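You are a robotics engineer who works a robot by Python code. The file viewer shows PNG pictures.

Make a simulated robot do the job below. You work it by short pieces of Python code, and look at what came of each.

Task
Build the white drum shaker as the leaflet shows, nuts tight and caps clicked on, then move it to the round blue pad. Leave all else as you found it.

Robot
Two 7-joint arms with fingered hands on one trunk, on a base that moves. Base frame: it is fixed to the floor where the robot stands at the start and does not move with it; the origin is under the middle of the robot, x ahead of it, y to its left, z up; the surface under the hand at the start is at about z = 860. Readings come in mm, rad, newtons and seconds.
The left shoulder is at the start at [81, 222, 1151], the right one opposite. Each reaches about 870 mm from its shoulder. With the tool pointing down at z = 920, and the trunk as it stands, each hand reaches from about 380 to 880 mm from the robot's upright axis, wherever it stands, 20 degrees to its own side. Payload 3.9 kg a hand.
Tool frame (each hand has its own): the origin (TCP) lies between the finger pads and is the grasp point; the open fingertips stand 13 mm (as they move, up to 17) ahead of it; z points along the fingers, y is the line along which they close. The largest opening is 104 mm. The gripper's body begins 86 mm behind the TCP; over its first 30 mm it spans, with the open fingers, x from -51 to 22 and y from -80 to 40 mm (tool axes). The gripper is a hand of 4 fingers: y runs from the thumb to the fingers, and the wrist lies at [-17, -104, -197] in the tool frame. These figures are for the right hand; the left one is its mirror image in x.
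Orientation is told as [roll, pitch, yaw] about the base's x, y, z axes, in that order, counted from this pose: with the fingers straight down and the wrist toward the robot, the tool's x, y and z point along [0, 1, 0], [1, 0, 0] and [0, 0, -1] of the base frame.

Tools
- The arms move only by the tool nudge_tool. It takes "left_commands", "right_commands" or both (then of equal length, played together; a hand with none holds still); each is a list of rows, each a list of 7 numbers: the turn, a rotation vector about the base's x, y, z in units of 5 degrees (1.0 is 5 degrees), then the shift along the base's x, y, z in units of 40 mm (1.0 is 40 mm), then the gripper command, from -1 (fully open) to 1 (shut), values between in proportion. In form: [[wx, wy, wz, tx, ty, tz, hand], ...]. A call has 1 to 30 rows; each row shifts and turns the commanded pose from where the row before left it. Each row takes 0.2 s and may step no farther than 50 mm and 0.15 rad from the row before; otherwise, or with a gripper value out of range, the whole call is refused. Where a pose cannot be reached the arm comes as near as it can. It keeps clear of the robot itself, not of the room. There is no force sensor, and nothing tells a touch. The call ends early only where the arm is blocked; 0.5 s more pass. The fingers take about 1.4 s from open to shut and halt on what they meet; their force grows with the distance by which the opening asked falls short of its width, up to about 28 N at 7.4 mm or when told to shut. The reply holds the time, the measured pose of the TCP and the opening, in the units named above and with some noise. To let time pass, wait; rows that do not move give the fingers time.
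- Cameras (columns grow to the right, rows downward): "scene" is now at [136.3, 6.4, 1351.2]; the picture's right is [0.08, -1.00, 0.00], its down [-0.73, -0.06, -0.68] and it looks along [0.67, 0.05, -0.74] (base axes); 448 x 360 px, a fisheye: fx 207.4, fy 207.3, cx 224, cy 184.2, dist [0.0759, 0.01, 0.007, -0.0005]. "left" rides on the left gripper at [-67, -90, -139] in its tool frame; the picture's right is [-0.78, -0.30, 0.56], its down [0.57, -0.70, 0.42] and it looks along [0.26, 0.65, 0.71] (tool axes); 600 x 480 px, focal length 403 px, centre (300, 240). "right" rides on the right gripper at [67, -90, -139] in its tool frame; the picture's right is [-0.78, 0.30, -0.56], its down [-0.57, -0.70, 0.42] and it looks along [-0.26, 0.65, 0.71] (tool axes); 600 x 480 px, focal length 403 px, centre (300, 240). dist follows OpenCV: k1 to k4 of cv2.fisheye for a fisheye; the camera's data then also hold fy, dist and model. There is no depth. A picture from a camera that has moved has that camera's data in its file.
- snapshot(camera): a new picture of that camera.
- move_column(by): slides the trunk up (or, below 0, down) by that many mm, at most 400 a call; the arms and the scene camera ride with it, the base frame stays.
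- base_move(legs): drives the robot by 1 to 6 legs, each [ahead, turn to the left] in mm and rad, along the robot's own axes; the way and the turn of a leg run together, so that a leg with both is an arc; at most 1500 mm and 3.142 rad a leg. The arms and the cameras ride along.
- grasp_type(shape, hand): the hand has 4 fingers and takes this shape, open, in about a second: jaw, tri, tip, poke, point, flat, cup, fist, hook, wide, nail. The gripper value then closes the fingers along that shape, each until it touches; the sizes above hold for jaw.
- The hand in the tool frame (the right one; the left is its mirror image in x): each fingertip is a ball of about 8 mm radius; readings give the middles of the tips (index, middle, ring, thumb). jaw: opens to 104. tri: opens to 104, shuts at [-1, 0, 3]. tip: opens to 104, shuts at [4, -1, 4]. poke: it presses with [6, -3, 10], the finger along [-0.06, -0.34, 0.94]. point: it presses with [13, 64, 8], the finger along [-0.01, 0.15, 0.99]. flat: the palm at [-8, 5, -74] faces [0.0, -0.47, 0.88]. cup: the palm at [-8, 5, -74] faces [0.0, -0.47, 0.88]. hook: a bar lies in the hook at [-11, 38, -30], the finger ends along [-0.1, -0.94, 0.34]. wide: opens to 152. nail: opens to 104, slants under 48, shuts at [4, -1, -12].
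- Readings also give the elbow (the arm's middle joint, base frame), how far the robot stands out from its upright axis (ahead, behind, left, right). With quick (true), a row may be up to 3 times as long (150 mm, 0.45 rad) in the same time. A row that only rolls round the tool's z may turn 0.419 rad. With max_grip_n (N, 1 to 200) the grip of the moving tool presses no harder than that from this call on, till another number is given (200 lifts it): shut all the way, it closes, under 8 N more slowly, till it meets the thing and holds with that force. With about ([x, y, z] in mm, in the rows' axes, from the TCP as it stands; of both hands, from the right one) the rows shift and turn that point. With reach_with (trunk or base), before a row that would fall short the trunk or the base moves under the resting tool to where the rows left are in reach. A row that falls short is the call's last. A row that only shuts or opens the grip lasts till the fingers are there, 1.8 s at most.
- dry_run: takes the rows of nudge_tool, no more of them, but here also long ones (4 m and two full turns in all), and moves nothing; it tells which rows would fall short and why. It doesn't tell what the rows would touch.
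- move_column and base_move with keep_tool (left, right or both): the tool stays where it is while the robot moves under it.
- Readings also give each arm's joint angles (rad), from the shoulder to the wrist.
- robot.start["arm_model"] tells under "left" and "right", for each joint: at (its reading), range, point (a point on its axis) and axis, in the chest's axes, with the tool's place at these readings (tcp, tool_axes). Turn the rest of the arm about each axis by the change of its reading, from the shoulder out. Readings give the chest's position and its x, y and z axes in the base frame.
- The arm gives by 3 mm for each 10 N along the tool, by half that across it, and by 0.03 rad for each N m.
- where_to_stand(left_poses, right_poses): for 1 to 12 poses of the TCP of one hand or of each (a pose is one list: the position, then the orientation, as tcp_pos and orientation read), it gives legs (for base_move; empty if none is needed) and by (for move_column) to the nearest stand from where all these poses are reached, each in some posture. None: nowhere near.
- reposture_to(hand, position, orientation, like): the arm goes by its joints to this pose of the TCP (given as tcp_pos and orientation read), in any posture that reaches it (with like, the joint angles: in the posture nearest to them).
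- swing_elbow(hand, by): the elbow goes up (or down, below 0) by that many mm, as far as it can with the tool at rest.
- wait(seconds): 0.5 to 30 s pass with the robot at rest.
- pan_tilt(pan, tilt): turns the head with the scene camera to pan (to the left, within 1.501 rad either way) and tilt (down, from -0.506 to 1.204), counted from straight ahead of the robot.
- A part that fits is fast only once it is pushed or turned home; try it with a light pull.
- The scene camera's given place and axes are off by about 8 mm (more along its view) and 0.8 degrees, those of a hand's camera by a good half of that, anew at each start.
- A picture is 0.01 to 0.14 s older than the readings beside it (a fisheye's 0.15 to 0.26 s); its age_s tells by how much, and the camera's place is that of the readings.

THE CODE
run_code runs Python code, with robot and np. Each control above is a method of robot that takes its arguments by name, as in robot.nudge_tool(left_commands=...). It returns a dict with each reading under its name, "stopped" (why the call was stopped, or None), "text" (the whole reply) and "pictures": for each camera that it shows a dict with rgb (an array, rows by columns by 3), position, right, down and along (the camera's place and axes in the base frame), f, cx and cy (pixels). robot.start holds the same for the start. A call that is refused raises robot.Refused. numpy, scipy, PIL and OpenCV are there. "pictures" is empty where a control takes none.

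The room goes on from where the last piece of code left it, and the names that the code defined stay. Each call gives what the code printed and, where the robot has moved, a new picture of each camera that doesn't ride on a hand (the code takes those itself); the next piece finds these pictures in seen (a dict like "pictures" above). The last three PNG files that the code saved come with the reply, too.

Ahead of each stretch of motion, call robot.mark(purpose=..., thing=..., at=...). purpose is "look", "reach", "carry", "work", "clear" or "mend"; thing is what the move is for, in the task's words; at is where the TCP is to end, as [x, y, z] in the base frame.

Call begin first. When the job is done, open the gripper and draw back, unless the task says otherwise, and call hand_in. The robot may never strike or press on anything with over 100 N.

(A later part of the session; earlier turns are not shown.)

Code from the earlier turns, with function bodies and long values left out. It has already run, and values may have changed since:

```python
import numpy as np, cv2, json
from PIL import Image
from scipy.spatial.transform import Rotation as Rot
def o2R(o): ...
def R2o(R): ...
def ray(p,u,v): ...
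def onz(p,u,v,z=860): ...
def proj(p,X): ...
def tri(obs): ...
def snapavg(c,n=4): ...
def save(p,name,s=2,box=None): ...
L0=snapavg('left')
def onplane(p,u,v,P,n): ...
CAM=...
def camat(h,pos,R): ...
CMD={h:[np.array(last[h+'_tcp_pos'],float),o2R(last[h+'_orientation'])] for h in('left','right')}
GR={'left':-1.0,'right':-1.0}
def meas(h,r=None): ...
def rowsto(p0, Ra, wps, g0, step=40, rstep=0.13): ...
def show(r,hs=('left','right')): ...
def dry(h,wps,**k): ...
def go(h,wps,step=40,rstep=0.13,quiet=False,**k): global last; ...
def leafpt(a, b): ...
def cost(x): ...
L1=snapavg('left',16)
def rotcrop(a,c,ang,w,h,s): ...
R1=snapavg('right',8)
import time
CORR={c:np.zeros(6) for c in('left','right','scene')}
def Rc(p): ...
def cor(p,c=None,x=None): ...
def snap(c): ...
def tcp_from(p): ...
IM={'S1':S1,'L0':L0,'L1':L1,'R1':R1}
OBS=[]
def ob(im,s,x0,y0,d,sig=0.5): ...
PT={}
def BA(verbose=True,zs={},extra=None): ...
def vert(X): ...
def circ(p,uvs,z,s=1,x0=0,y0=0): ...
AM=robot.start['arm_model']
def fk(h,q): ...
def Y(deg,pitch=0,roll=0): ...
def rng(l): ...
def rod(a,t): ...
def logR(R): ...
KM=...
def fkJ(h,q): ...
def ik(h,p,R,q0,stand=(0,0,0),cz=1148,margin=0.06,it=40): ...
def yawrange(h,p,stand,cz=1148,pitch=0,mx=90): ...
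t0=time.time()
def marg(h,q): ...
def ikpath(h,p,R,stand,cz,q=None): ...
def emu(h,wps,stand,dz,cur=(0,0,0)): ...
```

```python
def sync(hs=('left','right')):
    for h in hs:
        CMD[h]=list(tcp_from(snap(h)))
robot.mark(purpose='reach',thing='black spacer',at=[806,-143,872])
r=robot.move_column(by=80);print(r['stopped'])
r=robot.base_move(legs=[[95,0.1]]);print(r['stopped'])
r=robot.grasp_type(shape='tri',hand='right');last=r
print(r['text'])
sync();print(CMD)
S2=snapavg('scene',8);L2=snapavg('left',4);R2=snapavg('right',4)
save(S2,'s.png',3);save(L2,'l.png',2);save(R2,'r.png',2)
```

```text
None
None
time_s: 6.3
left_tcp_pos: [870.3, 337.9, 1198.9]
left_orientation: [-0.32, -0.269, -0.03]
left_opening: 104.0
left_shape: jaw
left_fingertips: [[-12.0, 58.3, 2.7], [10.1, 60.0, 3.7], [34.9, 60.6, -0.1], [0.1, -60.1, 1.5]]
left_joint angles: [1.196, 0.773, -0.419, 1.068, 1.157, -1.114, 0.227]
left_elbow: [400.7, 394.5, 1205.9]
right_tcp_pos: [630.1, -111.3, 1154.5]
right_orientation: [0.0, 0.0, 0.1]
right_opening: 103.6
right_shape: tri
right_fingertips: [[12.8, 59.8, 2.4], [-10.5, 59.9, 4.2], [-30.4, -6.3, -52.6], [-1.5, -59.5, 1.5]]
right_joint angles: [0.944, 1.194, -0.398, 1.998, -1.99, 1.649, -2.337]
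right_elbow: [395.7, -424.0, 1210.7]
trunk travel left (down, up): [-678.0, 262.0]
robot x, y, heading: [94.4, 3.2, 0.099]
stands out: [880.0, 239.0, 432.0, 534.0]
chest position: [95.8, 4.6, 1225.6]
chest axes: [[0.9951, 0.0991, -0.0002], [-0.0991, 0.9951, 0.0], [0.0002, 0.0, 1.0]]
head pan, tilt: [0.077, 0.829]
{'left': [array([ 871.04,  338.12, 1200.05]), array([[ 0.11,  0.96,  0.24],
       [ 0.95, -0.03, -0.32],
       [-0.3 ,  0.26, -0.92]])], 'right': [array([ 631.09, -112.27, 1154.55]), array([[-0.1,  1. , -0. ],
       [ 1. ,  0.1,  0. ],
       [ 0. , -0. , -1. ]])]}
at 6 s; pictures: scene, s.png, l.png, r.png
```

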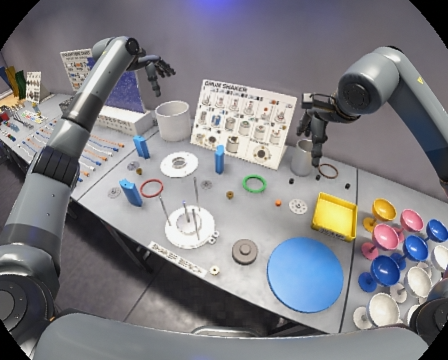

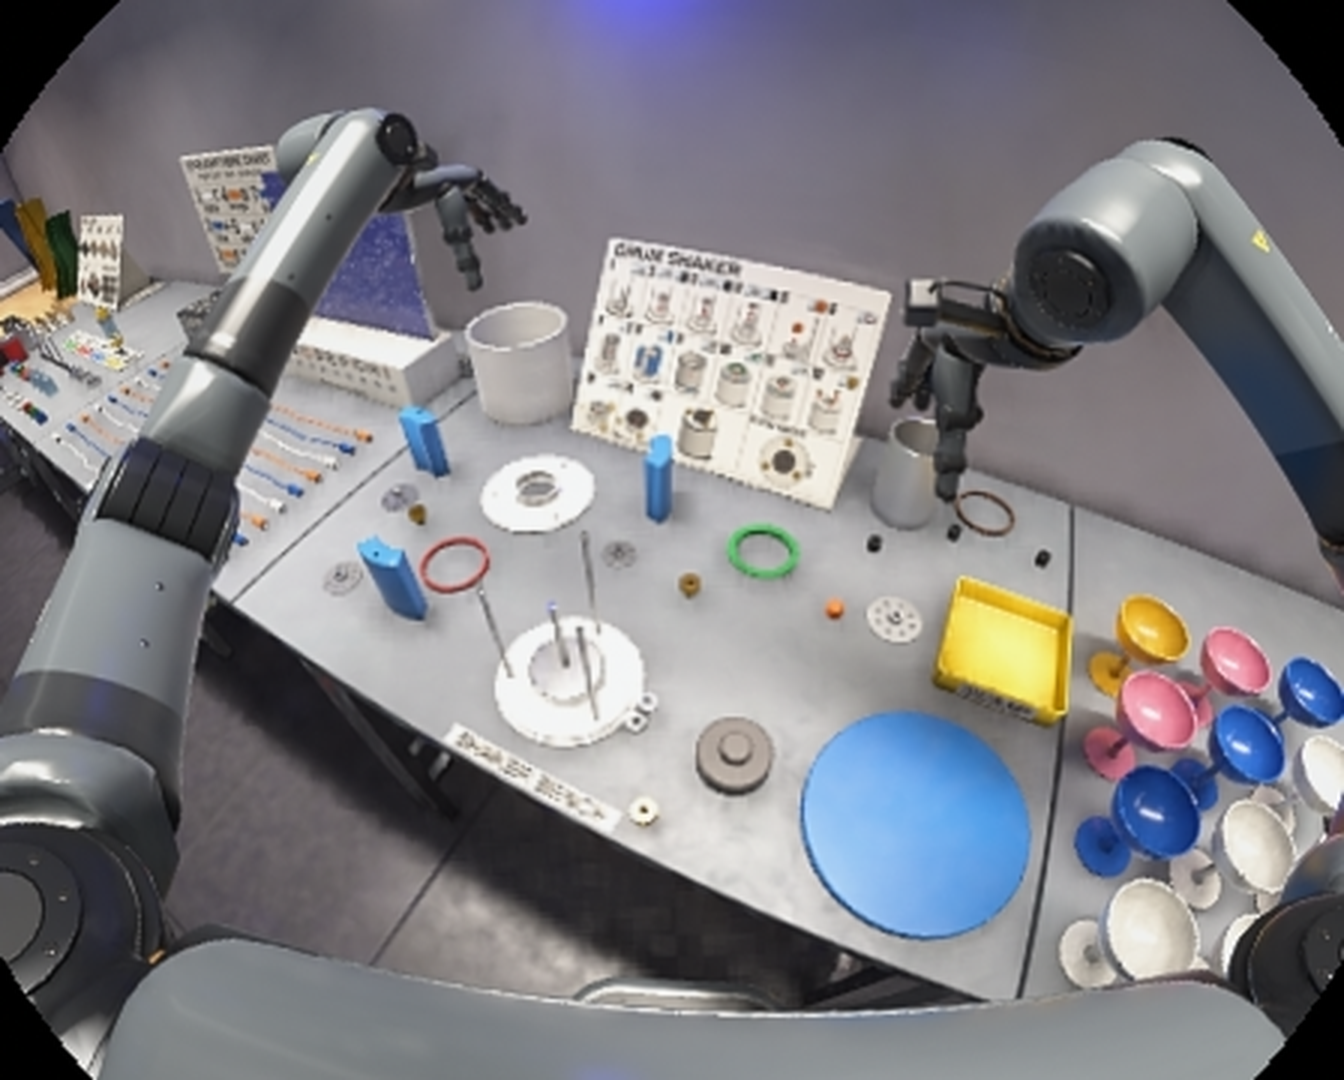

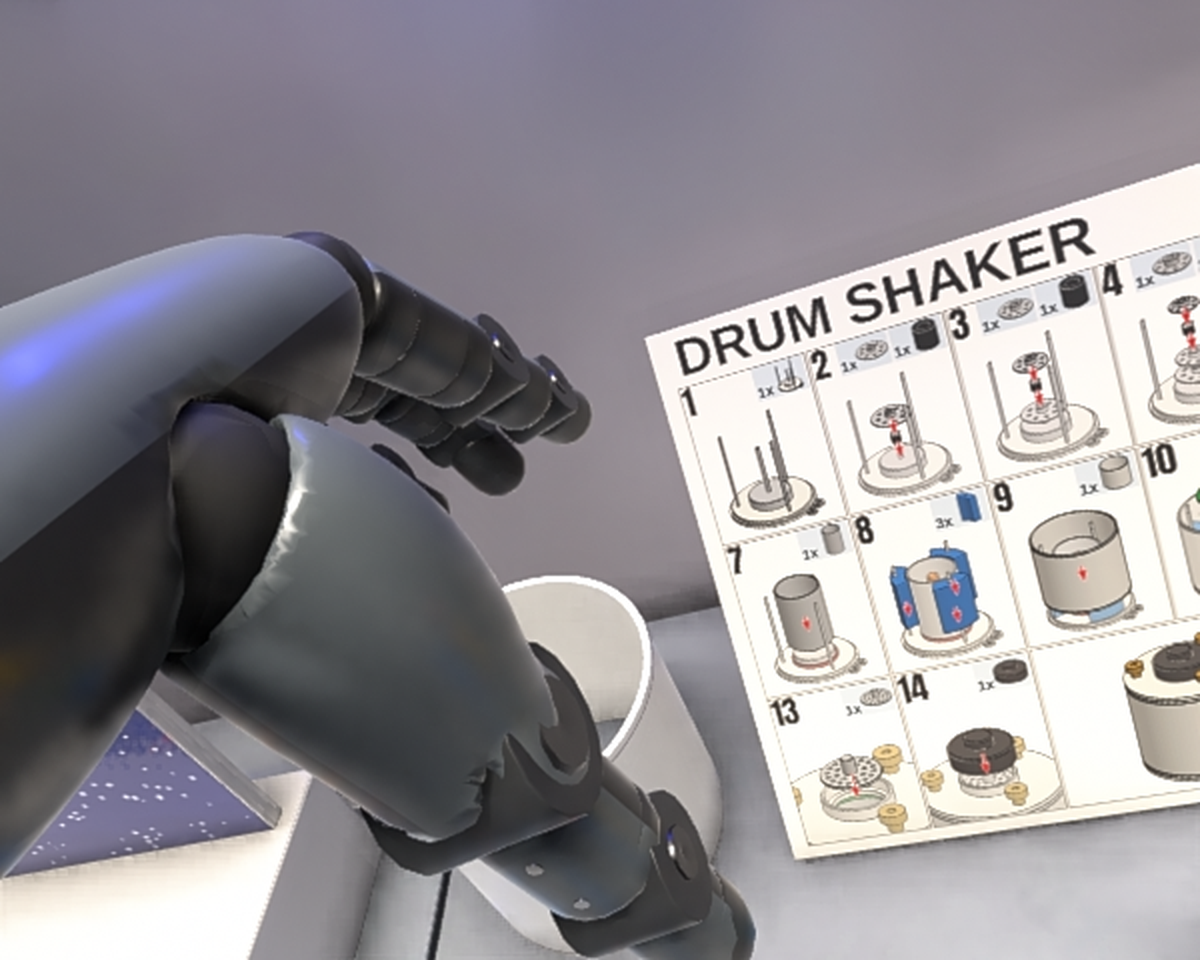

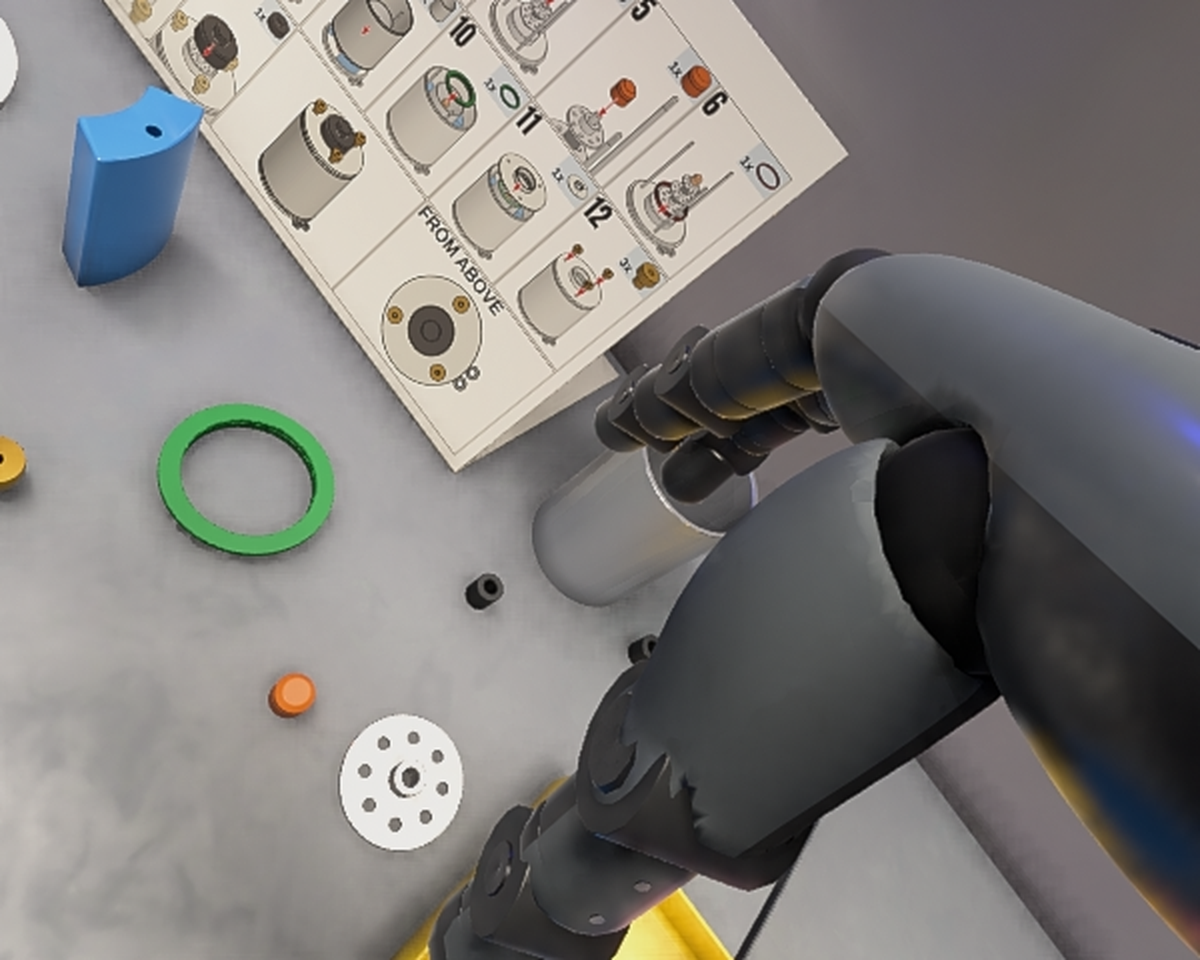

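```python
IM.update(S2=S2,L2=L2,R2=R2)
Image.fromarray(rotcrop(R2['rgb'],(320,110),52,150,130,9)).save('a.png')
Image.fromarray(rotcrop(L2['rgb'],(450,320),-14,200,200,6)).save('b.png')
save(S2,'c.png',10,(280,130,370,200))
def hue(a,box):
    x=a[box[1]:box[3],box[0]:box[2]].reshape(-1,3).astype(float);s=x[:,0]-x[:,1:].mean(1);i=np.argsort(-s)[:12];return x[i].mean(0)
print('leaf ring icon',hue(R2['rgb'],(374,78,394,98)),hue(L1['rgb'],(578,3,600,22)),'step6',hue(L1['rgb'],(562,74,570,88)),'step7',hue(L2['rgb'],(392,326,420,337)))
print('red',hue(S2['rgb'],(138,177,165,199)),hue(L0['rgb'],(303,270,378,350)),'brown',hue(S2['rgb'],(319,162,340,180)),hue(R1['rgb'],(380,219,398,232)))
```

```text
leaf ring icon [131.33 116.58 110.67] [109.75  88.92  87.83] step6 [112.5   79.33  73.25] step7 [172.92 136.92 125.08]
red [149.25  88.    86.83] [245.42  81.58  70.33] brown [99.67 84.58 76.83] [132.75  95.25  70.33]
at 6 s; pictures: a.png, b.png, c.png
```

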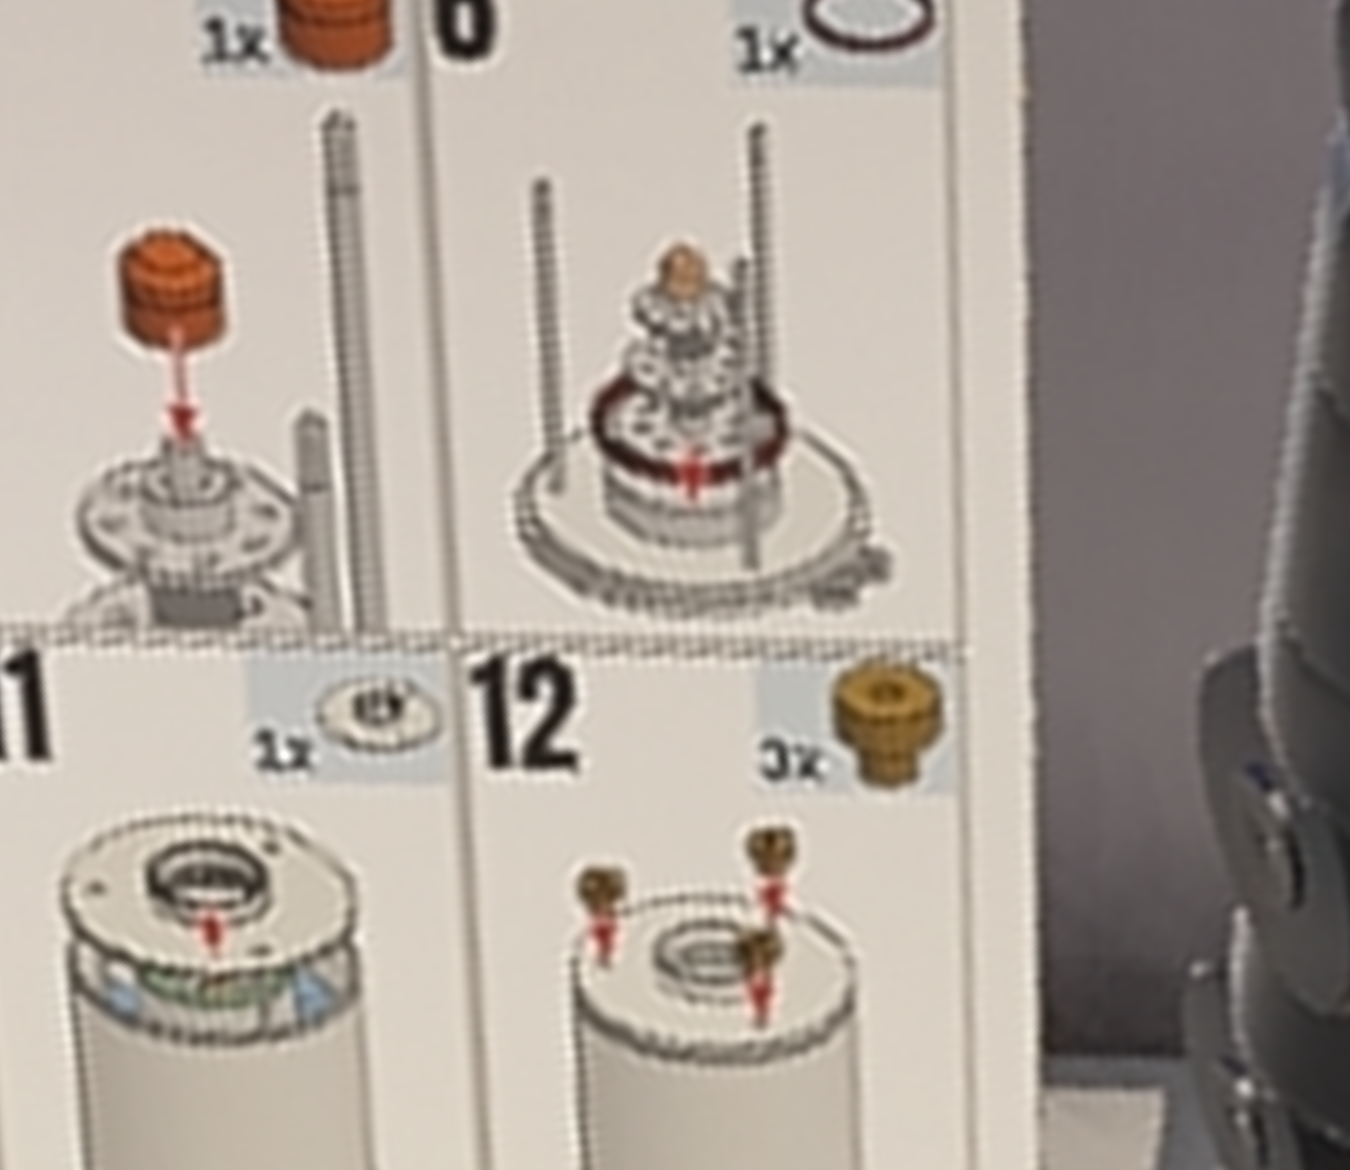

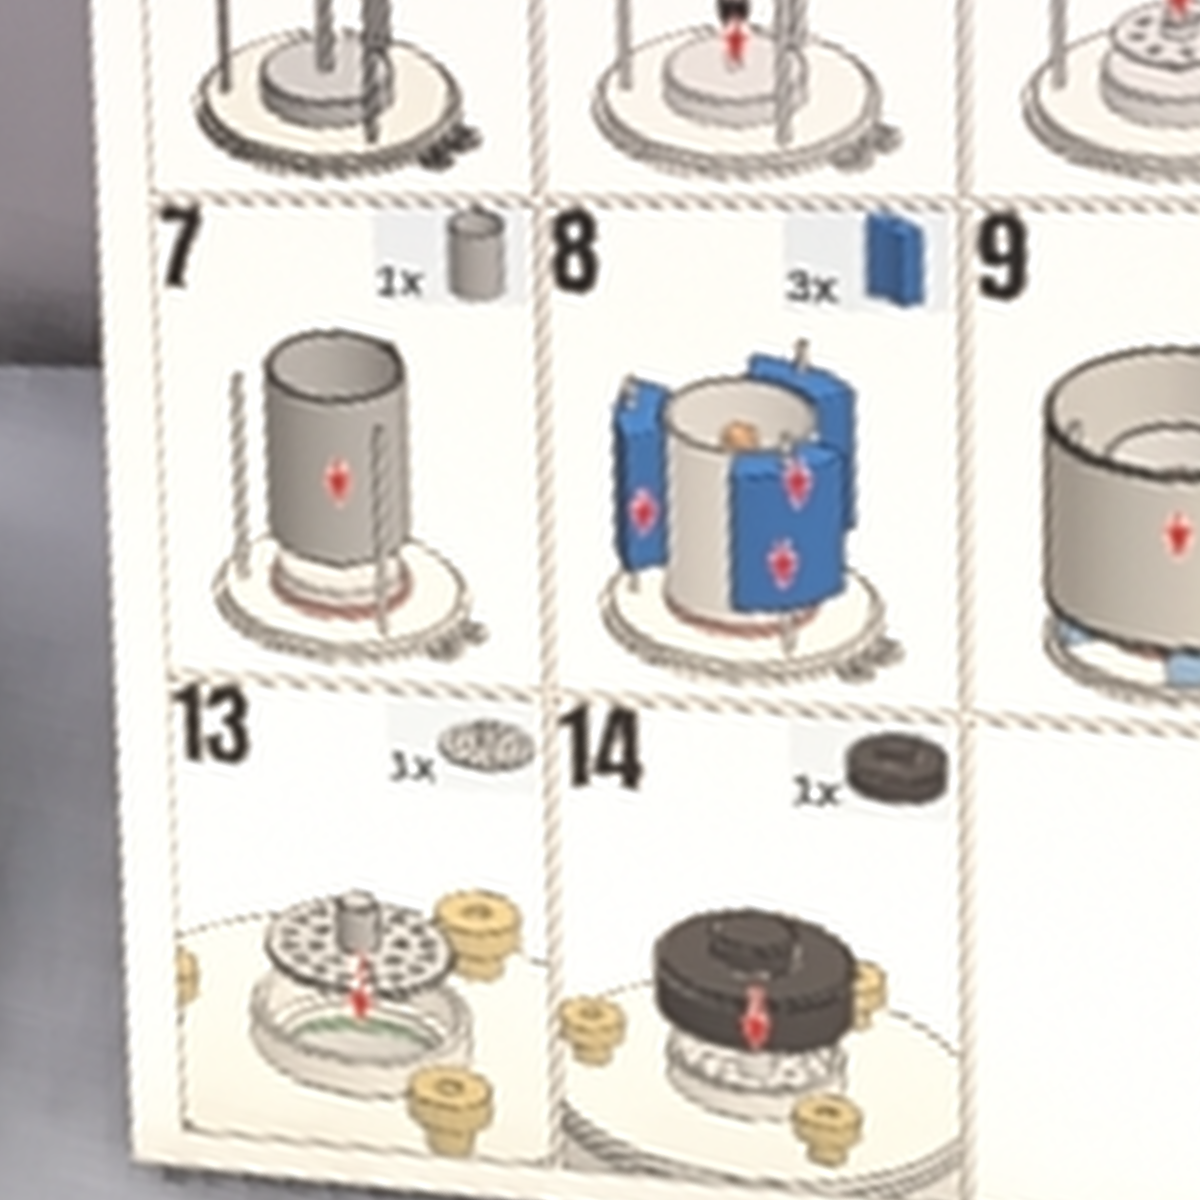

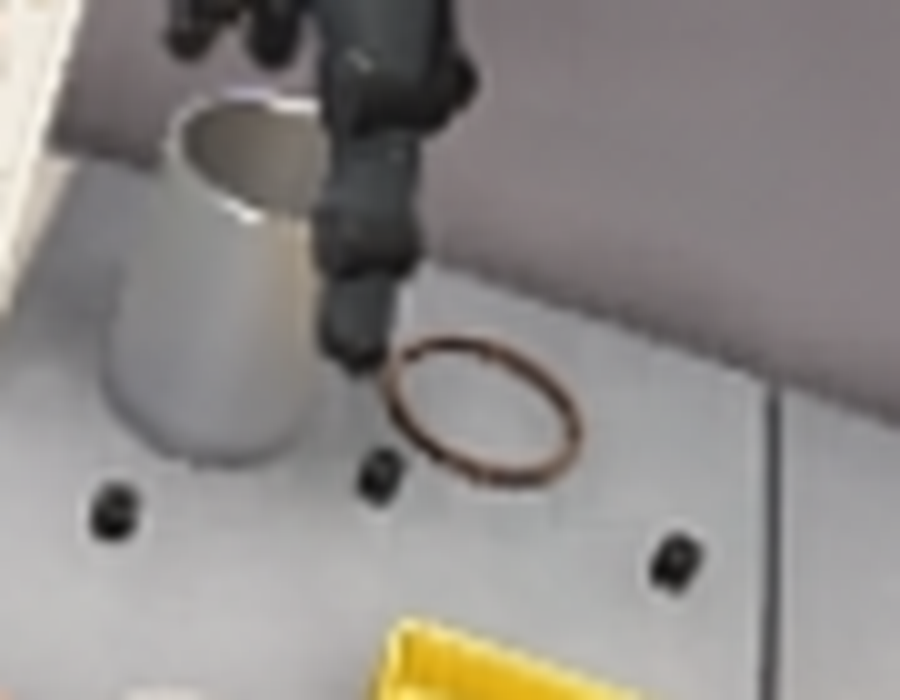

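```python
ob('L2',2,0,0,dict(BL=(793,858),TL=(645,336)))
ob('R2',2,0,0,dict(BR=(456,472),TR=(849,154),b3=(153,130),dL=(409,777),org=(296,690),sp1=(490,586)))
ob('S2',3,0,0,dict(TL=(610,238),TR=(891,293),BL=(571,430),BR=(833,510),post=(553,606),A=(585,534),B=(481,589),C=(580,628),Ab=(597,631),Bb=(510,676),Cb=(596,719),postb=(567,664),nut2=(689,580),sp1=(875,540),dL=(895,616),org=(835,605),dS=(620,551)),0.7)
ob('S1',3,0,0,dict(TL=(547,176),TR=(819,202)),0.7)
BA(False,zs={'BL':(860,3),'BR':(860,3)},extra=vert)
TL,TR,BL,BR=[PT[k] for k in('TL','TR','BL','BR')];print(TL,TR,BL,BR)
def rect(p,W=828,H=590):
    a,b=np.meshgrid((np.arange(W)+.5)/W,(np.arange(H)+.5)/H)
    X=leafpt(a.reshape(-1,1),b.reshape(-1,1));uv=proj(cor(p),X).reshape(H,W,2).astype(np.float32)
    g=cv2.cvtColor(p['rgb'],cv2.COLOR_RGB2GRAY)
    return cv2.remap(g,uv[...,0]-.5,uv[...,1]-.5,cv2.INTER_CUBIC,borderValue=0),uv
RC={k:rect(IM[k]) for k in('L0','L1','L2','R1','R2')}
def sub(c,i,j):
    dx=(c[i,j-1]-c[i,j+1])/(2*(c[i,j-1]-2*c[i,j]+c[i,j+1]));dy=(c[i-1,j]-c[i+1,j])/(2*(c[i-1,j]-2*c[i,j]+c[i+1,j]));return j+dx,i+dy
def samp(uv,x,y): return np.array([cv2.getRectSubPix(np.ascontiguousarray(uv[...,k]),(1,1),(float(x),float(y)))[0,0] for k in(0,1)],float)
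OBS[:]=[o for o in OBS if not o[1].startswith('_')]
n=0;h=30;S=22
for y in range(60,540,78):
    for x in range(60,780,78):
        ref=None
        for k in('L1','R2','L2'):
            t=RC[k][0][y-h:y+h+1,x-h:x+h+1]
            if t.min()>12 and np.median(t)>150 and t.std()>14: ref=k;break
        if not ref: continue
        t=cv2.GaussianBlur(t,(0,0),1.5);got=[(ref,*samp(RC[ref][1],x,y))]
        for k in RC:
            if k==ref: continue
            w_=RC[k][0][y-h-S:y+h+S+1,x-h-S:x+h+S+1]
            c=cv2.matchTemplate(cv2.GaussianBlur(w_,(0,0),1.2),t,cv2.TM_CCOEFF_NORMED);i,j=np.unravel_index(c.argmax(),c.shape)
            if c.max()>0.88 and 0<i<c.shape[0]-1 and 0<j<c.shape[1]-1:
                jx,iy=sub(c,i,j);got.append((k,*samp(RC[k][1],x+jx-S,y+iy-S)))
        if len(got)>1:
            n+=1
            for k,u,v in got:OBS.append((k,f'_l{x}_{y}',u,v,0.25))
print(n,{k:sum(o[0]==k and o[1][0]=='_' for o in OBS) for k in RC})
BA(zs={'BL':(860,5),'BR':(860,5)},extra=vert)
print('rms',np.sqrt(np.mean([np.sum((proj(cor(IM[o[0]]),PT[o[1]])[0]-o[2:4])**2) for o in OBS if o[1][0]=='_'])))
```

```text
[1127.99  267.28 1126.39] [ 997.95 -131.64 1127.72] [987.32 312.98 861.96] [859.99 -88.23 864.16]
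53 {'L0': 12, 'L1': 48, 'L2': 30, 'R1': 5, 'R2': 29}
left [-7.89  3.14 15.27  1.03  5.01  1.82] sd [2.01 1.59 1.15 2.25 1.7  0.84]
right [-0.18 -6.95 10.29  4.88  3.04 -4.18] sd [1.96 2.55 1.13 3.02 3.47 1.37]
scene [-7.42 -3.8  -9.7   9.08  7.68  4.95] sd [3.35 3.2  2.16 3.7  4.33 2.57]
A [ 612.07  178.93 1029.46] sd [2.34 1.8  2.44] []
Ab [612.11 179.03 873.98] sd [2.33 1.81 3.21] []
B [ 538.7   258.23 1029.46] sd [1.95 1.66 2.44] [('S2', [-1.5, -2.5])]
BL [997.85 321.42 861.01] sd [2.37 2.09 2.45] []
BR [870.11 -82.59 864.64] sd [3.05 2.42 2.56] []
Bb [538.59 258.3  873.97] sd [1.96 1.68 3.22] []
C [ 504.83  154.26 1031.37] sd [5.33 2.86 5.92] []
Cb [504.82 154.28 875.48] sd [5.34 2.86 8.01] []
TL [1132.75  275.68 1128.52] sd [6.26 2.24 3.28] []
TR [ 998.51 -123.14 1131.28] sd [29.6   5.35 10.43] []
b3 [841.04 143.01 959.06] sd [1.72 1.97 1.73] []
dL [ 692.71 -159.28  874.18] sd [2.21 2.31 2.58] []
dS [745.68 184.13 868.  ] sd [3.71 2.08 4.35] []
lh1 [897.91 305.54 866.96] sd [9.01 2.5  7.76] []
lh2 [791.58 284.1  867.44] sd [5.94 2.15 6.48] []
nut2 [696.72  87.54 880.41] sd [1.82 1.86 1.79] []
org [694.31 -85.44 874.32] sd [2.13 2.18 2.45] []
post [552.14 197.83 990.76] sd [2.05 1.73 2.87] []
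postb [552.07 197.88 891.23] sd [2.04 1.73 3.45] []
sp1 [ 808.81 -139.58  880.07] sd [2.73 2.41 2.66] []
rms 0.2708327884069814
at 6 s; pictures: none, as the robot has not moved
```

```python
from scipy.sparse import lil_matrix
DP={}
def cor(p,c=None,x=None,d=None):
    c=c or p['cam'];x=CORR[c] if x is None else x
    d=p.get('dp',np.zeros(6)) if d is None else d
    x=x[:6]+d
    M=Rc(p);q=dict(p);q['position']=np.array(p['position'])+M@x[:3];N=M@Rot.from_rotvec(x[3:]*1e-3).as_matrix()
    q['right'],q['down'],q['along']=N.T;return q
TIPS=[] # (image, tool point, u, v, sigma_px)
def BA(verbose=True,zs={},extra=None,sp=0.5,sr=1.0,show_pts=True):
    from collections import Counter
    cnt=Counter(o[1] for o in OBS);names=sorted(n for n in cnt if cnt[n]>1);ni={n:i for i,n in enumerate(names)}
    obs=[o for o in OBS if o[1] in ni]
    for n in names:
        if n not in PT: PT[n]=tri([(cor(IM[o[0]]),o[2],o[3]) for o in obs if o[1]==n])[0]
    cams=['left','right','scene'];byim={}
    for o in obs: byim.setdefault(o[0],[]).append(o)
    ims=list(byim);n0=18+6*len(ims)
    x0=np.concatenate([CORR[c] for c in cams]+[IM[k].get('dp',np.zeros(6)) for k in ims]+[PT[n] for n in names])
    D={k:(np.array([ni[o[1]] for o in v]),np.array([o[2:4] for o in v]),np.array([o[4] for o in v])[:,None]) for k,v in byim.items()}
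    def fo(x):
        r=[];X=x[n0:].reshape(-1,3)
        for j,im in enumerate(ims):
            i=cams.index(IM[im]['cam']);q=cor(IM[im],x=x[6*i:6*i+6],d=x[18+6*j:24+6*j])
            r.append(((proj(q,X[D[im][0]])-D[im][1])/D[im][2]).ravel())
        return np.concatenate(r)
    def fp(x):
        X=x[n0:].reshape(-1,3)
        r=[x[:18]/np.array([2.8,2.8,3.5,5,5,5]*2+[4.5,4.5,7,8,8,8]),x[18:n0]/np.array(([sp]*3+[sr]*3)*len(ims))]
        for n,(z,s) in zs.items():
            if n in ni: r.append([(X[ni[n],2]-z)/s])
        for h,P,u,v,s in TIPS:
            i=cams.index(h);c=dict(CAM[h],position=CAM[h]['pos'],f=403.4,cx=300,cy=240,cam=h)
            r.append((proj(cor(c,x=x[6*i:6*i+6]),P)[0]-[u,v])/s)
        if extra: r.append(extra({n:X[i] for i,n in enumerate(names) if n[0]!='_'}))
        return np.concatenate(r)
    m=len(fo(x0));pidx=np.concatenate([np.repeat(D[k][0],2) for k in ims]);iidx=np.concatenate([np.full(2*len(D[k][0]),j) for j,k in enumerate(ims)])
    x=x0.copy();e=1e-4
    for it in range(8):
        r1=fo(x);r2=fp(x);J=np.zeros((m+len(r2),len(x)))
        for a in range(18): y=x.copy();y[a]+=e;J[:m,a]=(fo(y)-r1)/e
        for a in range(6): y=x.copy();y[18+a:n0:6]+=e;J[np.arange(m),18+6*iidx+a]=(fo(y)-r1)/e
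        for a in range(3): y=x.copy();y[n0+a::3]+=e;J[np.arange(m),n0+3*pidx+a]=(fo(y)-r1)/e
        for a in list(range(n0))+[n0+3*ni[n]+k for n in names if n[0]!='_' for k in range(3)]:
            y=x.copy();y[a]+=e;J[m:,a]=(fp(y)-r2)/e
        w=np.r_[1/np.sqrt(np.sqrt(1+(r1/2)**2)),np.ones(len(r2))];Jw=J*w[:,None];H=Jw.T@Jw+1e-6*np.eye(len(x))
        dx=-np.linalg.solve(H,Jw.T@(w*np.r_[r1,r2]));x+=dx
        if np.abs(dx).max()<0.02:break
    for i,c in enumerate(cams):CORR[c]=x[6*i:6*i+6]
    for j,k in enumerate(ims):IM[k]['dp']=x[18+6*j:24+6*j]
    for i,n in enumerate(names):PT[n]=x[n0+3*i:n0+3+3*i]
    if verbose:
        sd=np.sqrt(np.diag(np.linalg.inv(H)));print('rms',np.sqrt(np.mean(r1**2)),'prior',np.sum(r2**2))
        for i,c in enumerate(cams):print(c,CORR[c],'sd',sd[6*i:6*i+6])
        for k in ims[-12:]:print(' ',k,IM[k]['dp'])
        for i,n in enumerate(names):
            if n[0]!='_' and (show_pts is True or n in show_pts):print(n,PT[n],'sd',sd[n0+3*i:n0+3+3*i],[(o[0],np.round(proj(cor(IM[o[0]]),PT[n])[0]-o[2:4],1).tolist()) for o in obs if o[1]==n and np.linalg.norm(proj(cor(IM[o[0]]),PT[n])[0]-o[2:4])>1.2])
ZS={'BL':(860,5),'BR':(860,5)}
BA(zs=ZS,extra=vert)
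# where the fingertips should be in the hand cameras
def toolcam(h): return cor(dict(CAM[h],position=CAM[h]['pos'],f=403.4,cx=300,cy=240,cam=h))
def drawtips(p,h,tips,s=2,name='t.png',box=None):
    a=cv2.resize(p['rgb'],None,fx=s,fy=s,interpolation=cv2.INTER_LANCZOS4);a=(255*(a/255.)**0.6).astype(np.uint8)
    for c,col in((toolcam(h),(255,0,0)),(dict(CAM[h],position=CAM[h]['pos'],f=403.4,cx=300,cy=240),(0,255,0))):
        for t in tips:
            u,v=proj(c,t)[0];d=(np.array(t)-c['position'])@c['along'];cv2.circle(a,(int(u*s),int(v*s)),int(8*403/d*s),col,1)
    if box:a=a[box[1]*s:box[3]*s,box[0]*s:box[2]*s]
    Image.fromarray(a).save(name)
drawtips(L2,'left',last['left_fingertips'],3,'a.png',(150,120,450,480));drawtips(R2,'right',last['right_fingertips'],3,'b.png',(150,120,450,480))
```

```text
rms 0.5205840574511461 prior 29.728014434910087
left [-0.01  4.37  6.45 -1.85  6.37 -0.33] sd [1.87 1.56 1.92 2.66 2.2  1.83]
right [ 1.59 -1.95  3.17 -4.12 -1.65 -2.97] sd [1.96 2.02 1.88 3.27 3.43 2.17]
scene [ -3.18  -1.25 -14.24   4.59   6.62   7.92] sd [2.91 2.79 2.57 3.64 3.82 2.96]
  S1 [ 0.12 -0.03  0.07  0.05  0.26 -0.05]
  L0 [-0.16  0.06  0.07 -0.08 -0.49 -0.88]
  L1 [ 0.41 -0.39  0.74  0.73  0.55  0.52]
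  R1 [-0.04  0.14  0.32 -0.69 -0.07 -0.14]
  L2 [-0.25  0.46 -0.68 -0.73  0.2   0.35]
  R2 [ 0.09 -0.2  -0.25  0.53  0.01  0.02]
  S2 [-0.16  0.01 -0.15  0.02 -0.16  0.18]
A [ 600.83  172.56 1033.93] sd [2.67 1.84 2.52] []
Ab [600.83 172.6  880.05] sd [2.67 1.85 3.4 ] []
B [ 528.21  250.53 1033.93] sd [2.36 1.85 2.53] [('S2', [-1.3, -2.0])]
BL [984.64 314.84 863.27] sd [3.17 2.16 2.69] []
BR [860.85 -86.55 863.02] sd [3.43 2.26 2.86] []
Bb [528.06 250.57 880.04] sd [2.37 1.87 3.4 ] []
C [ 498.8   149.98 1031.69] sd [5.59 2.85 6.12] []
Cb [498.79 150.01 875.03] sd [5.6  2.85 8.4 ] []
TL [1124.49  269.23 1127.01] sd [6.63 2.28 3.42] []
TR [ 998.19 -129.1  1128.19] sd [28.99  5.31 10.55] []
b3 [828.87 137.66 962.96] sd [2.46 1.9  1.96] []
dL [ 681.63 -162.65  875.58] sd [2.75 2.21 2.96] []
dS [733.37 177.69 872.84] sd [4.05 2.08 4.48] []
lh1 [886.   298.59 869.28] sd [9.16 2.57 7.78] []
lh2 [779.13 276.81 871.3 ] sd [6.17 2.23 6.53] []
nut2 [684.22  82.34 885.58] sd [2.45 1.85 2.25] []
org [683.53 -88.73 875.76] sd [2.66 2.05 2.84] []
post [541.55 191.02 996.01] sd [2.42 1.82 2.93] []
postb [541.45 191.02 897.49] sd [2.42 1.83 3.52] []
sp1 [ 798.99 -143.57  879.27] sd [3.25 2.28 3.11] []
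at 6 s; pictures: a.png, b.png
```

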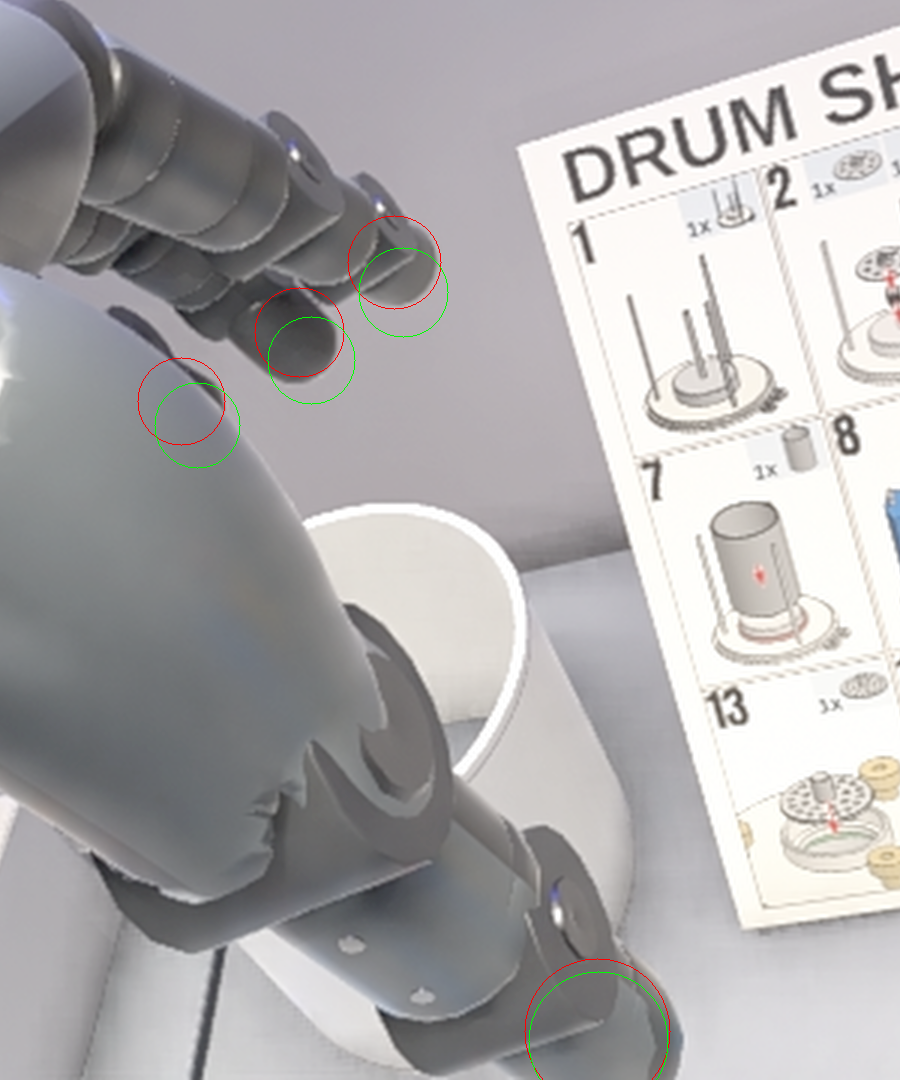

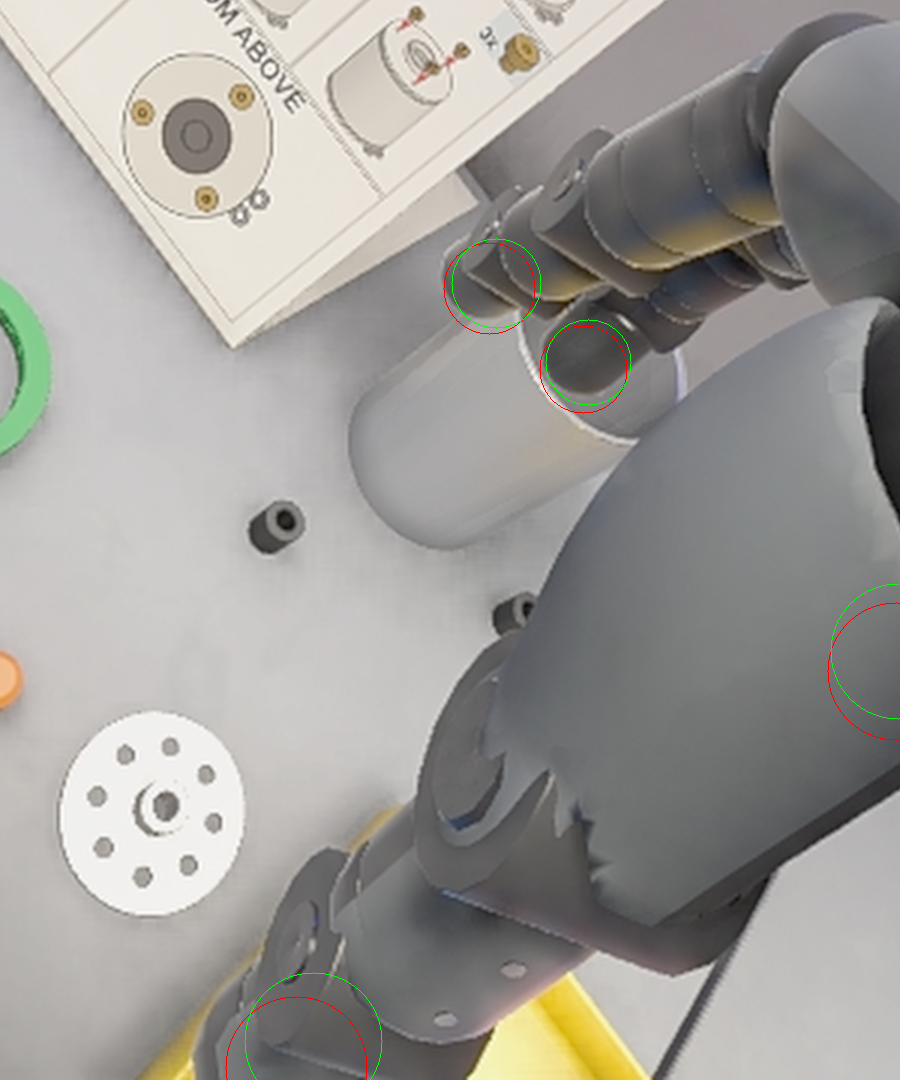

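```python
TIPS[:]=[('right',[-10.6,60,4],345.7,237.7,1.5),('right',[12.3,59,2.7],312,212.3,1.8),('left',[10.6,60,4],248.7,232.7,1.5),('left',[-12.3,59,2.7],281.7,207.7,1.8),
         ('right',[0,-60,1.3],150+272/3,120+1060/3,5),('left',[0,-60,1.3],150+605/3,120+1040/3,5)]
ob('R2',3,150,120,dict(sp2=(530,607)),1.0)
ob('S2',10,280,130,dict(sp2=(384,466),sp3=(680,552)),0.5)
ob('S1',9,200,95,dict(sp2=(890,415),sp3=(1158,470)),0.5)
BA(zs=ZS,extra=vert)
print('tubebot',circ(R1,[(810,325),(791,385),(825,465),(880,515),(930,530)],861,4,80,50),circ(R2,[(362,400),(349,445),(370,505),(410,540),(450,549)],861,3,150,120))
for z in(985,990,995):print('tubetop',z,circ(R1,[(1068,59),(1170,105),(1249,250),(1205,300),(1085,235),(1021,110)],z,4,80,50),circ(R2,[(517,320),(545,390),(590,428),(630,443),(686,385)],z,3,150,120))
```

```text
rms 0.5207380076981394 prior 34.99807405745312
left [ 0.13  4.13  7.38 -1.22  6.96  1.21] sd [0.69 0.68 1.41 2.39 2.09 1.59]
right [ 2.    0.62  4.36 -2.38 -1.78 -1.34] sd [0.86 0.86 1.43 2.99 3.03 1.9 ]
scene [ -2.98  -0.64 -14.87   4.25   7.67   8.9 ] sd [2.71 2.57 2.23 3.45 3.57 2.8 ]
  S1 [ 0.12  0.05  0.07 -0.17  0.27  0.04]
  L0 [-0.18  0.18 -0.02 -0.12 -0.59 -0.84]
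  L1 [ 0.56 -0.23  0.8   0.52  0.73  0.59]
  R1 [-0.06  0.05  0.37 -0.64 -0.14 -0.15]
  L2 [-0.18  0.39 -0.63 -0.61  0.28  0.27]
  R2 [ 0.2  -0.36 -0.37  0.83  0.16  0.08]
  S2 [-0.16 -0.06 -0.15  0.24 -0.15  0.1 ]
A [ 601.82  172.18 1032.38] sd [1.75 0.89 2.24] []
Ab [601.82 172.23 877.76] sd [1.75 0.91 3.12] []
B [ 529.05  250.58 1032.38] sd [1.39 0.83 2.25] [('S2', [-1.3, -2.0])]
BL [986.35 314.39 861.78] sd [2.3  1.06 2.4 ] []
BR [861.3  -87.98 861.59] sd [2.71 1.12 2.62] []
Bb [528.91 250.64 877.75] sd [1.41 0.86 3.12] []
C [ 499.02  149.55 1030.48] sd [5.31 2.45 6.06] []
Cb [499.01 149.58 873.24] sd [5.31 2.46 8.35] []
TL [1126.94  268.21 1125.95] sd [6.26 1.23 3.16] []
TR [1000.18 -131.34 1126.59] sd [29.06  4.89 10.45] []
b3 [830.02 136.83 961.26] sd [1.53 0.72 1.43] []
dL [ 682.05 -164.26  873.31] sd [1.91 1.1  2.59] []
dS [734.95 177.15 870.47] sd [3.46 1.13 4.28] []
lh1 [888.66 298.34 866.72] sd [8.94 1.75 7.69] []
lh2 [781.21 276.63 868.81] sd [5.79 1.29 6.42] []
nut2 [685.1   81.6  883.31] sd [1.47 0.81 1.74] []
org [683.96 -90.17 873.63] sd [1.82 0.91 2.47] []
post [542.34 190.81 994.3 ] sd [1.46 0.88 2.67] []
postb [542.24 190.82 895.27] sd [1.46 0.89 3.27] []
sp1 [ 799.61 -145.16  877.32] sd [2.55 1.16 2.77] []
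sp2 [ 846.66 -263.09  871.73] sd [5.59 3.29 5.96] []
sp3 [ 802.55 -380.12  884.95] sd [15.72 10.06 13.01] []
tubebot (array([ 886.1 , -191.72]), np.float64(89.7), np.float64(0.63)) (array([ 883.05, -191.48]), np.float64(85.5), np.float64(0.06))
tubetop 985 (array([ 891.8 , -192.69]), np.float64(91.6), np.float64(1.84)) (array([ 887.52, -192.22]), np.float64(87.3), np.float64(0.49))
tubetop 990 (array([ 881.78, -190.76]), np.float64(89.6), np.float64(1.8)) (array([ 881.84, -190.01]), np.float64(85.9), np.float64(0.48))
tubetop 995 (array([ 871.76, -188.83]), np.float64(87.6), np.float64(1.76)) (array([ 876.15, -187.8 ]), np.float64(84.4), np.float64(0.47))
at 6 s; pictures: none, as the robot has not moved
```

```python
def YT(yaw,tilt=0,roll=0): # tilt: fingers lean forward along the tool's y; roll about the tool's y
    return rod([0,0,1],np.radians(yaw))@o2R([np.radians(roll),-np.radians(tilt),0])
def viewpose(h,X,az,dist,px,tilt,roll=0):
    c=toolcam(h);d=ray(c,*px);w=YT(0,tilt,roll)@d;yaw=az+180-np.degrees(np.arctan2(w[1],w[0]));R=YT(yaw,tilt,roll)
    w=R@d;cp=np.array(X)-w*dist;return cp-R@c['position'],R,(yaw+180)%360-180,np.degrees(np.arcsin(-w[2]))
def go2(lw,rw,step=40,rstep=0.13,**k):
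    global last
    L,pl,Rl,gl=rowsto(*CMD['left'],lw,GR['left'],step,rstep);Rr,pr,Rq,gr=rowsto(*CMD['right'],rw,GR['right'],step,rstep)
    n=max(len(L),len(Rr));L+=[[0]*6+[gl]]*(n-len(L));Rr+=[[0]*6+[gr]]*(n-len(Rr))
    if k.pop('dry',False): return robot.dry_run(left_commands=L[:30],right_commands=Rr[:30])['text']
    for i in range(0,n,30):
        r=robot.nudge_tool(left_commands=L[i:i+30],right_commands=Rr[i:i+30],**k);last=r
        if r['stopped']:
            sync();GR['left']=gl;GR['right']=gr;print(r['text']);return r
    CMD['left']=[pl,Rl];CMD['right']=[pr,Rq];GR['left']=gl;GR['right']=gr;show(r);return r
vp=viewpose('left',PT['post'],78,285,(390,140),17);print(vp[0],vp[2:])
def grip(mm): return 1-2*mm/104
print(go2([(vp[0]+[30,10,60],vp[1]),(vp[0],vp[1])],[((760,-330,1000),Y(-35),grip(45))],dry=True))
print(dry('right',[((760,-330,1000),Y(-35)),((815,-384,920),Y(-35)),((815,-384,868),Y(-35))]))
for yaw in(-90,-100):print(dry('right',[((800,-145,1030),Y(yaw)),((800,-145,868),Y(yaw))]))
```

```text
[ 639.28  307.48 1024.64] (np.float64(-98.55788275730464), np.float64(27.33970835065621))
every row is in reach
left fingertips at the last pose, as now bent (base frame): [[618.0, 252.0, 1037.0], [641.0, 247.0, 1036.0], [665.0, 244.0, 1040.0], [647.0, 363.0, 1004.0]]
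right fingertips at the last pose, as now bent (base frame): [[814.0, -354.0, 997.0], [802.0, -374.0, 996.0], [736.0, -351.0, 1052.0], [710.0, -296.0, 999.0]]
every row is in reach
right fingertips at the last pose, as now bent (base frame): [[870.0, -408.0, 865.0], [857.0, -428.0, 864.0], [792.0, -405.0, 920.0], [765.0, -350.0, 867.0]]
every row is in reach
right fingertips at the last pose, as now bent (base frame): [[811.0, -204.0, 865.0], [788.0, -205.0, 864.0], [769.0, -138.0, 920.0], [799.0, -85.0, 867.0]]
right hand would fall short: row 7 (row 7: joint 5 at its end (1 is at the shoulder); short by 21.0 mm and 0.0 rad; another posture of the arm reaches the last pose; with reach_with the robot looks for a place from which the rows are in reach)
right fingertips at the last pose, as now bent (base frame): [[801.0, -205.0, 865.0], [778.0, -202.0, 864.0], [771.0, -133.0, 920.0], [810.0, -86.0, 867.0]]
at 6 s; pictures: scene
```

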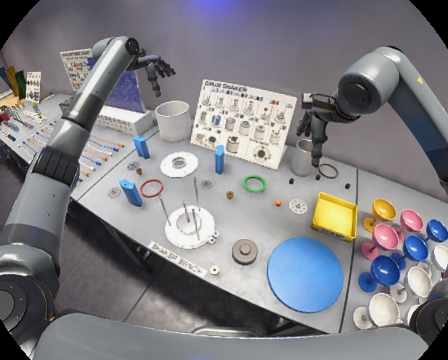

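```python
robot.mark(purpose='reach',thing='black spacer',at=[815,-384,872])
r=go2([(vp[0]+[30,10,60],vp[1]),(vp[0],vp[1])],[((780,-350,965),Y(-33),grip(45))])
print(r['right_fingertips'])
L3=snapavg('left',6);R3=snapavg('right',6);S3=snapavg('scene',6);IM.update(L3=L3,R3=R3,S3=S3)
print(tcp_from(L3)[0],tcp_from(R3)[0])
save(L3,'l.png',2.5);save(R3,'r.png',2.5)
```

```text
left pos [ 638.5  306.3 1022. ] ori [-0.002, -0.293, -1.719] open 104.0 err [-0.78 -1.18 -2.64] rerr 0.004
right pos [ 778.4 -350.1  964. ] ori [-0.002, -0.002, -0.575] open 45.1 err [-1.6 -0.1 -1. ] rerr 0.003
[[10.0, 29.8, 4.2], [-10.9, 30.6, 3.0], [-30.0, -6.9, -53.4], [-0.1, -31.6, 3.1]]
[ 639.15  307.36 1022.66] [ 780.11 -350.33  965.69]
at 10 s; pictures: scene, l.png, r.png
```

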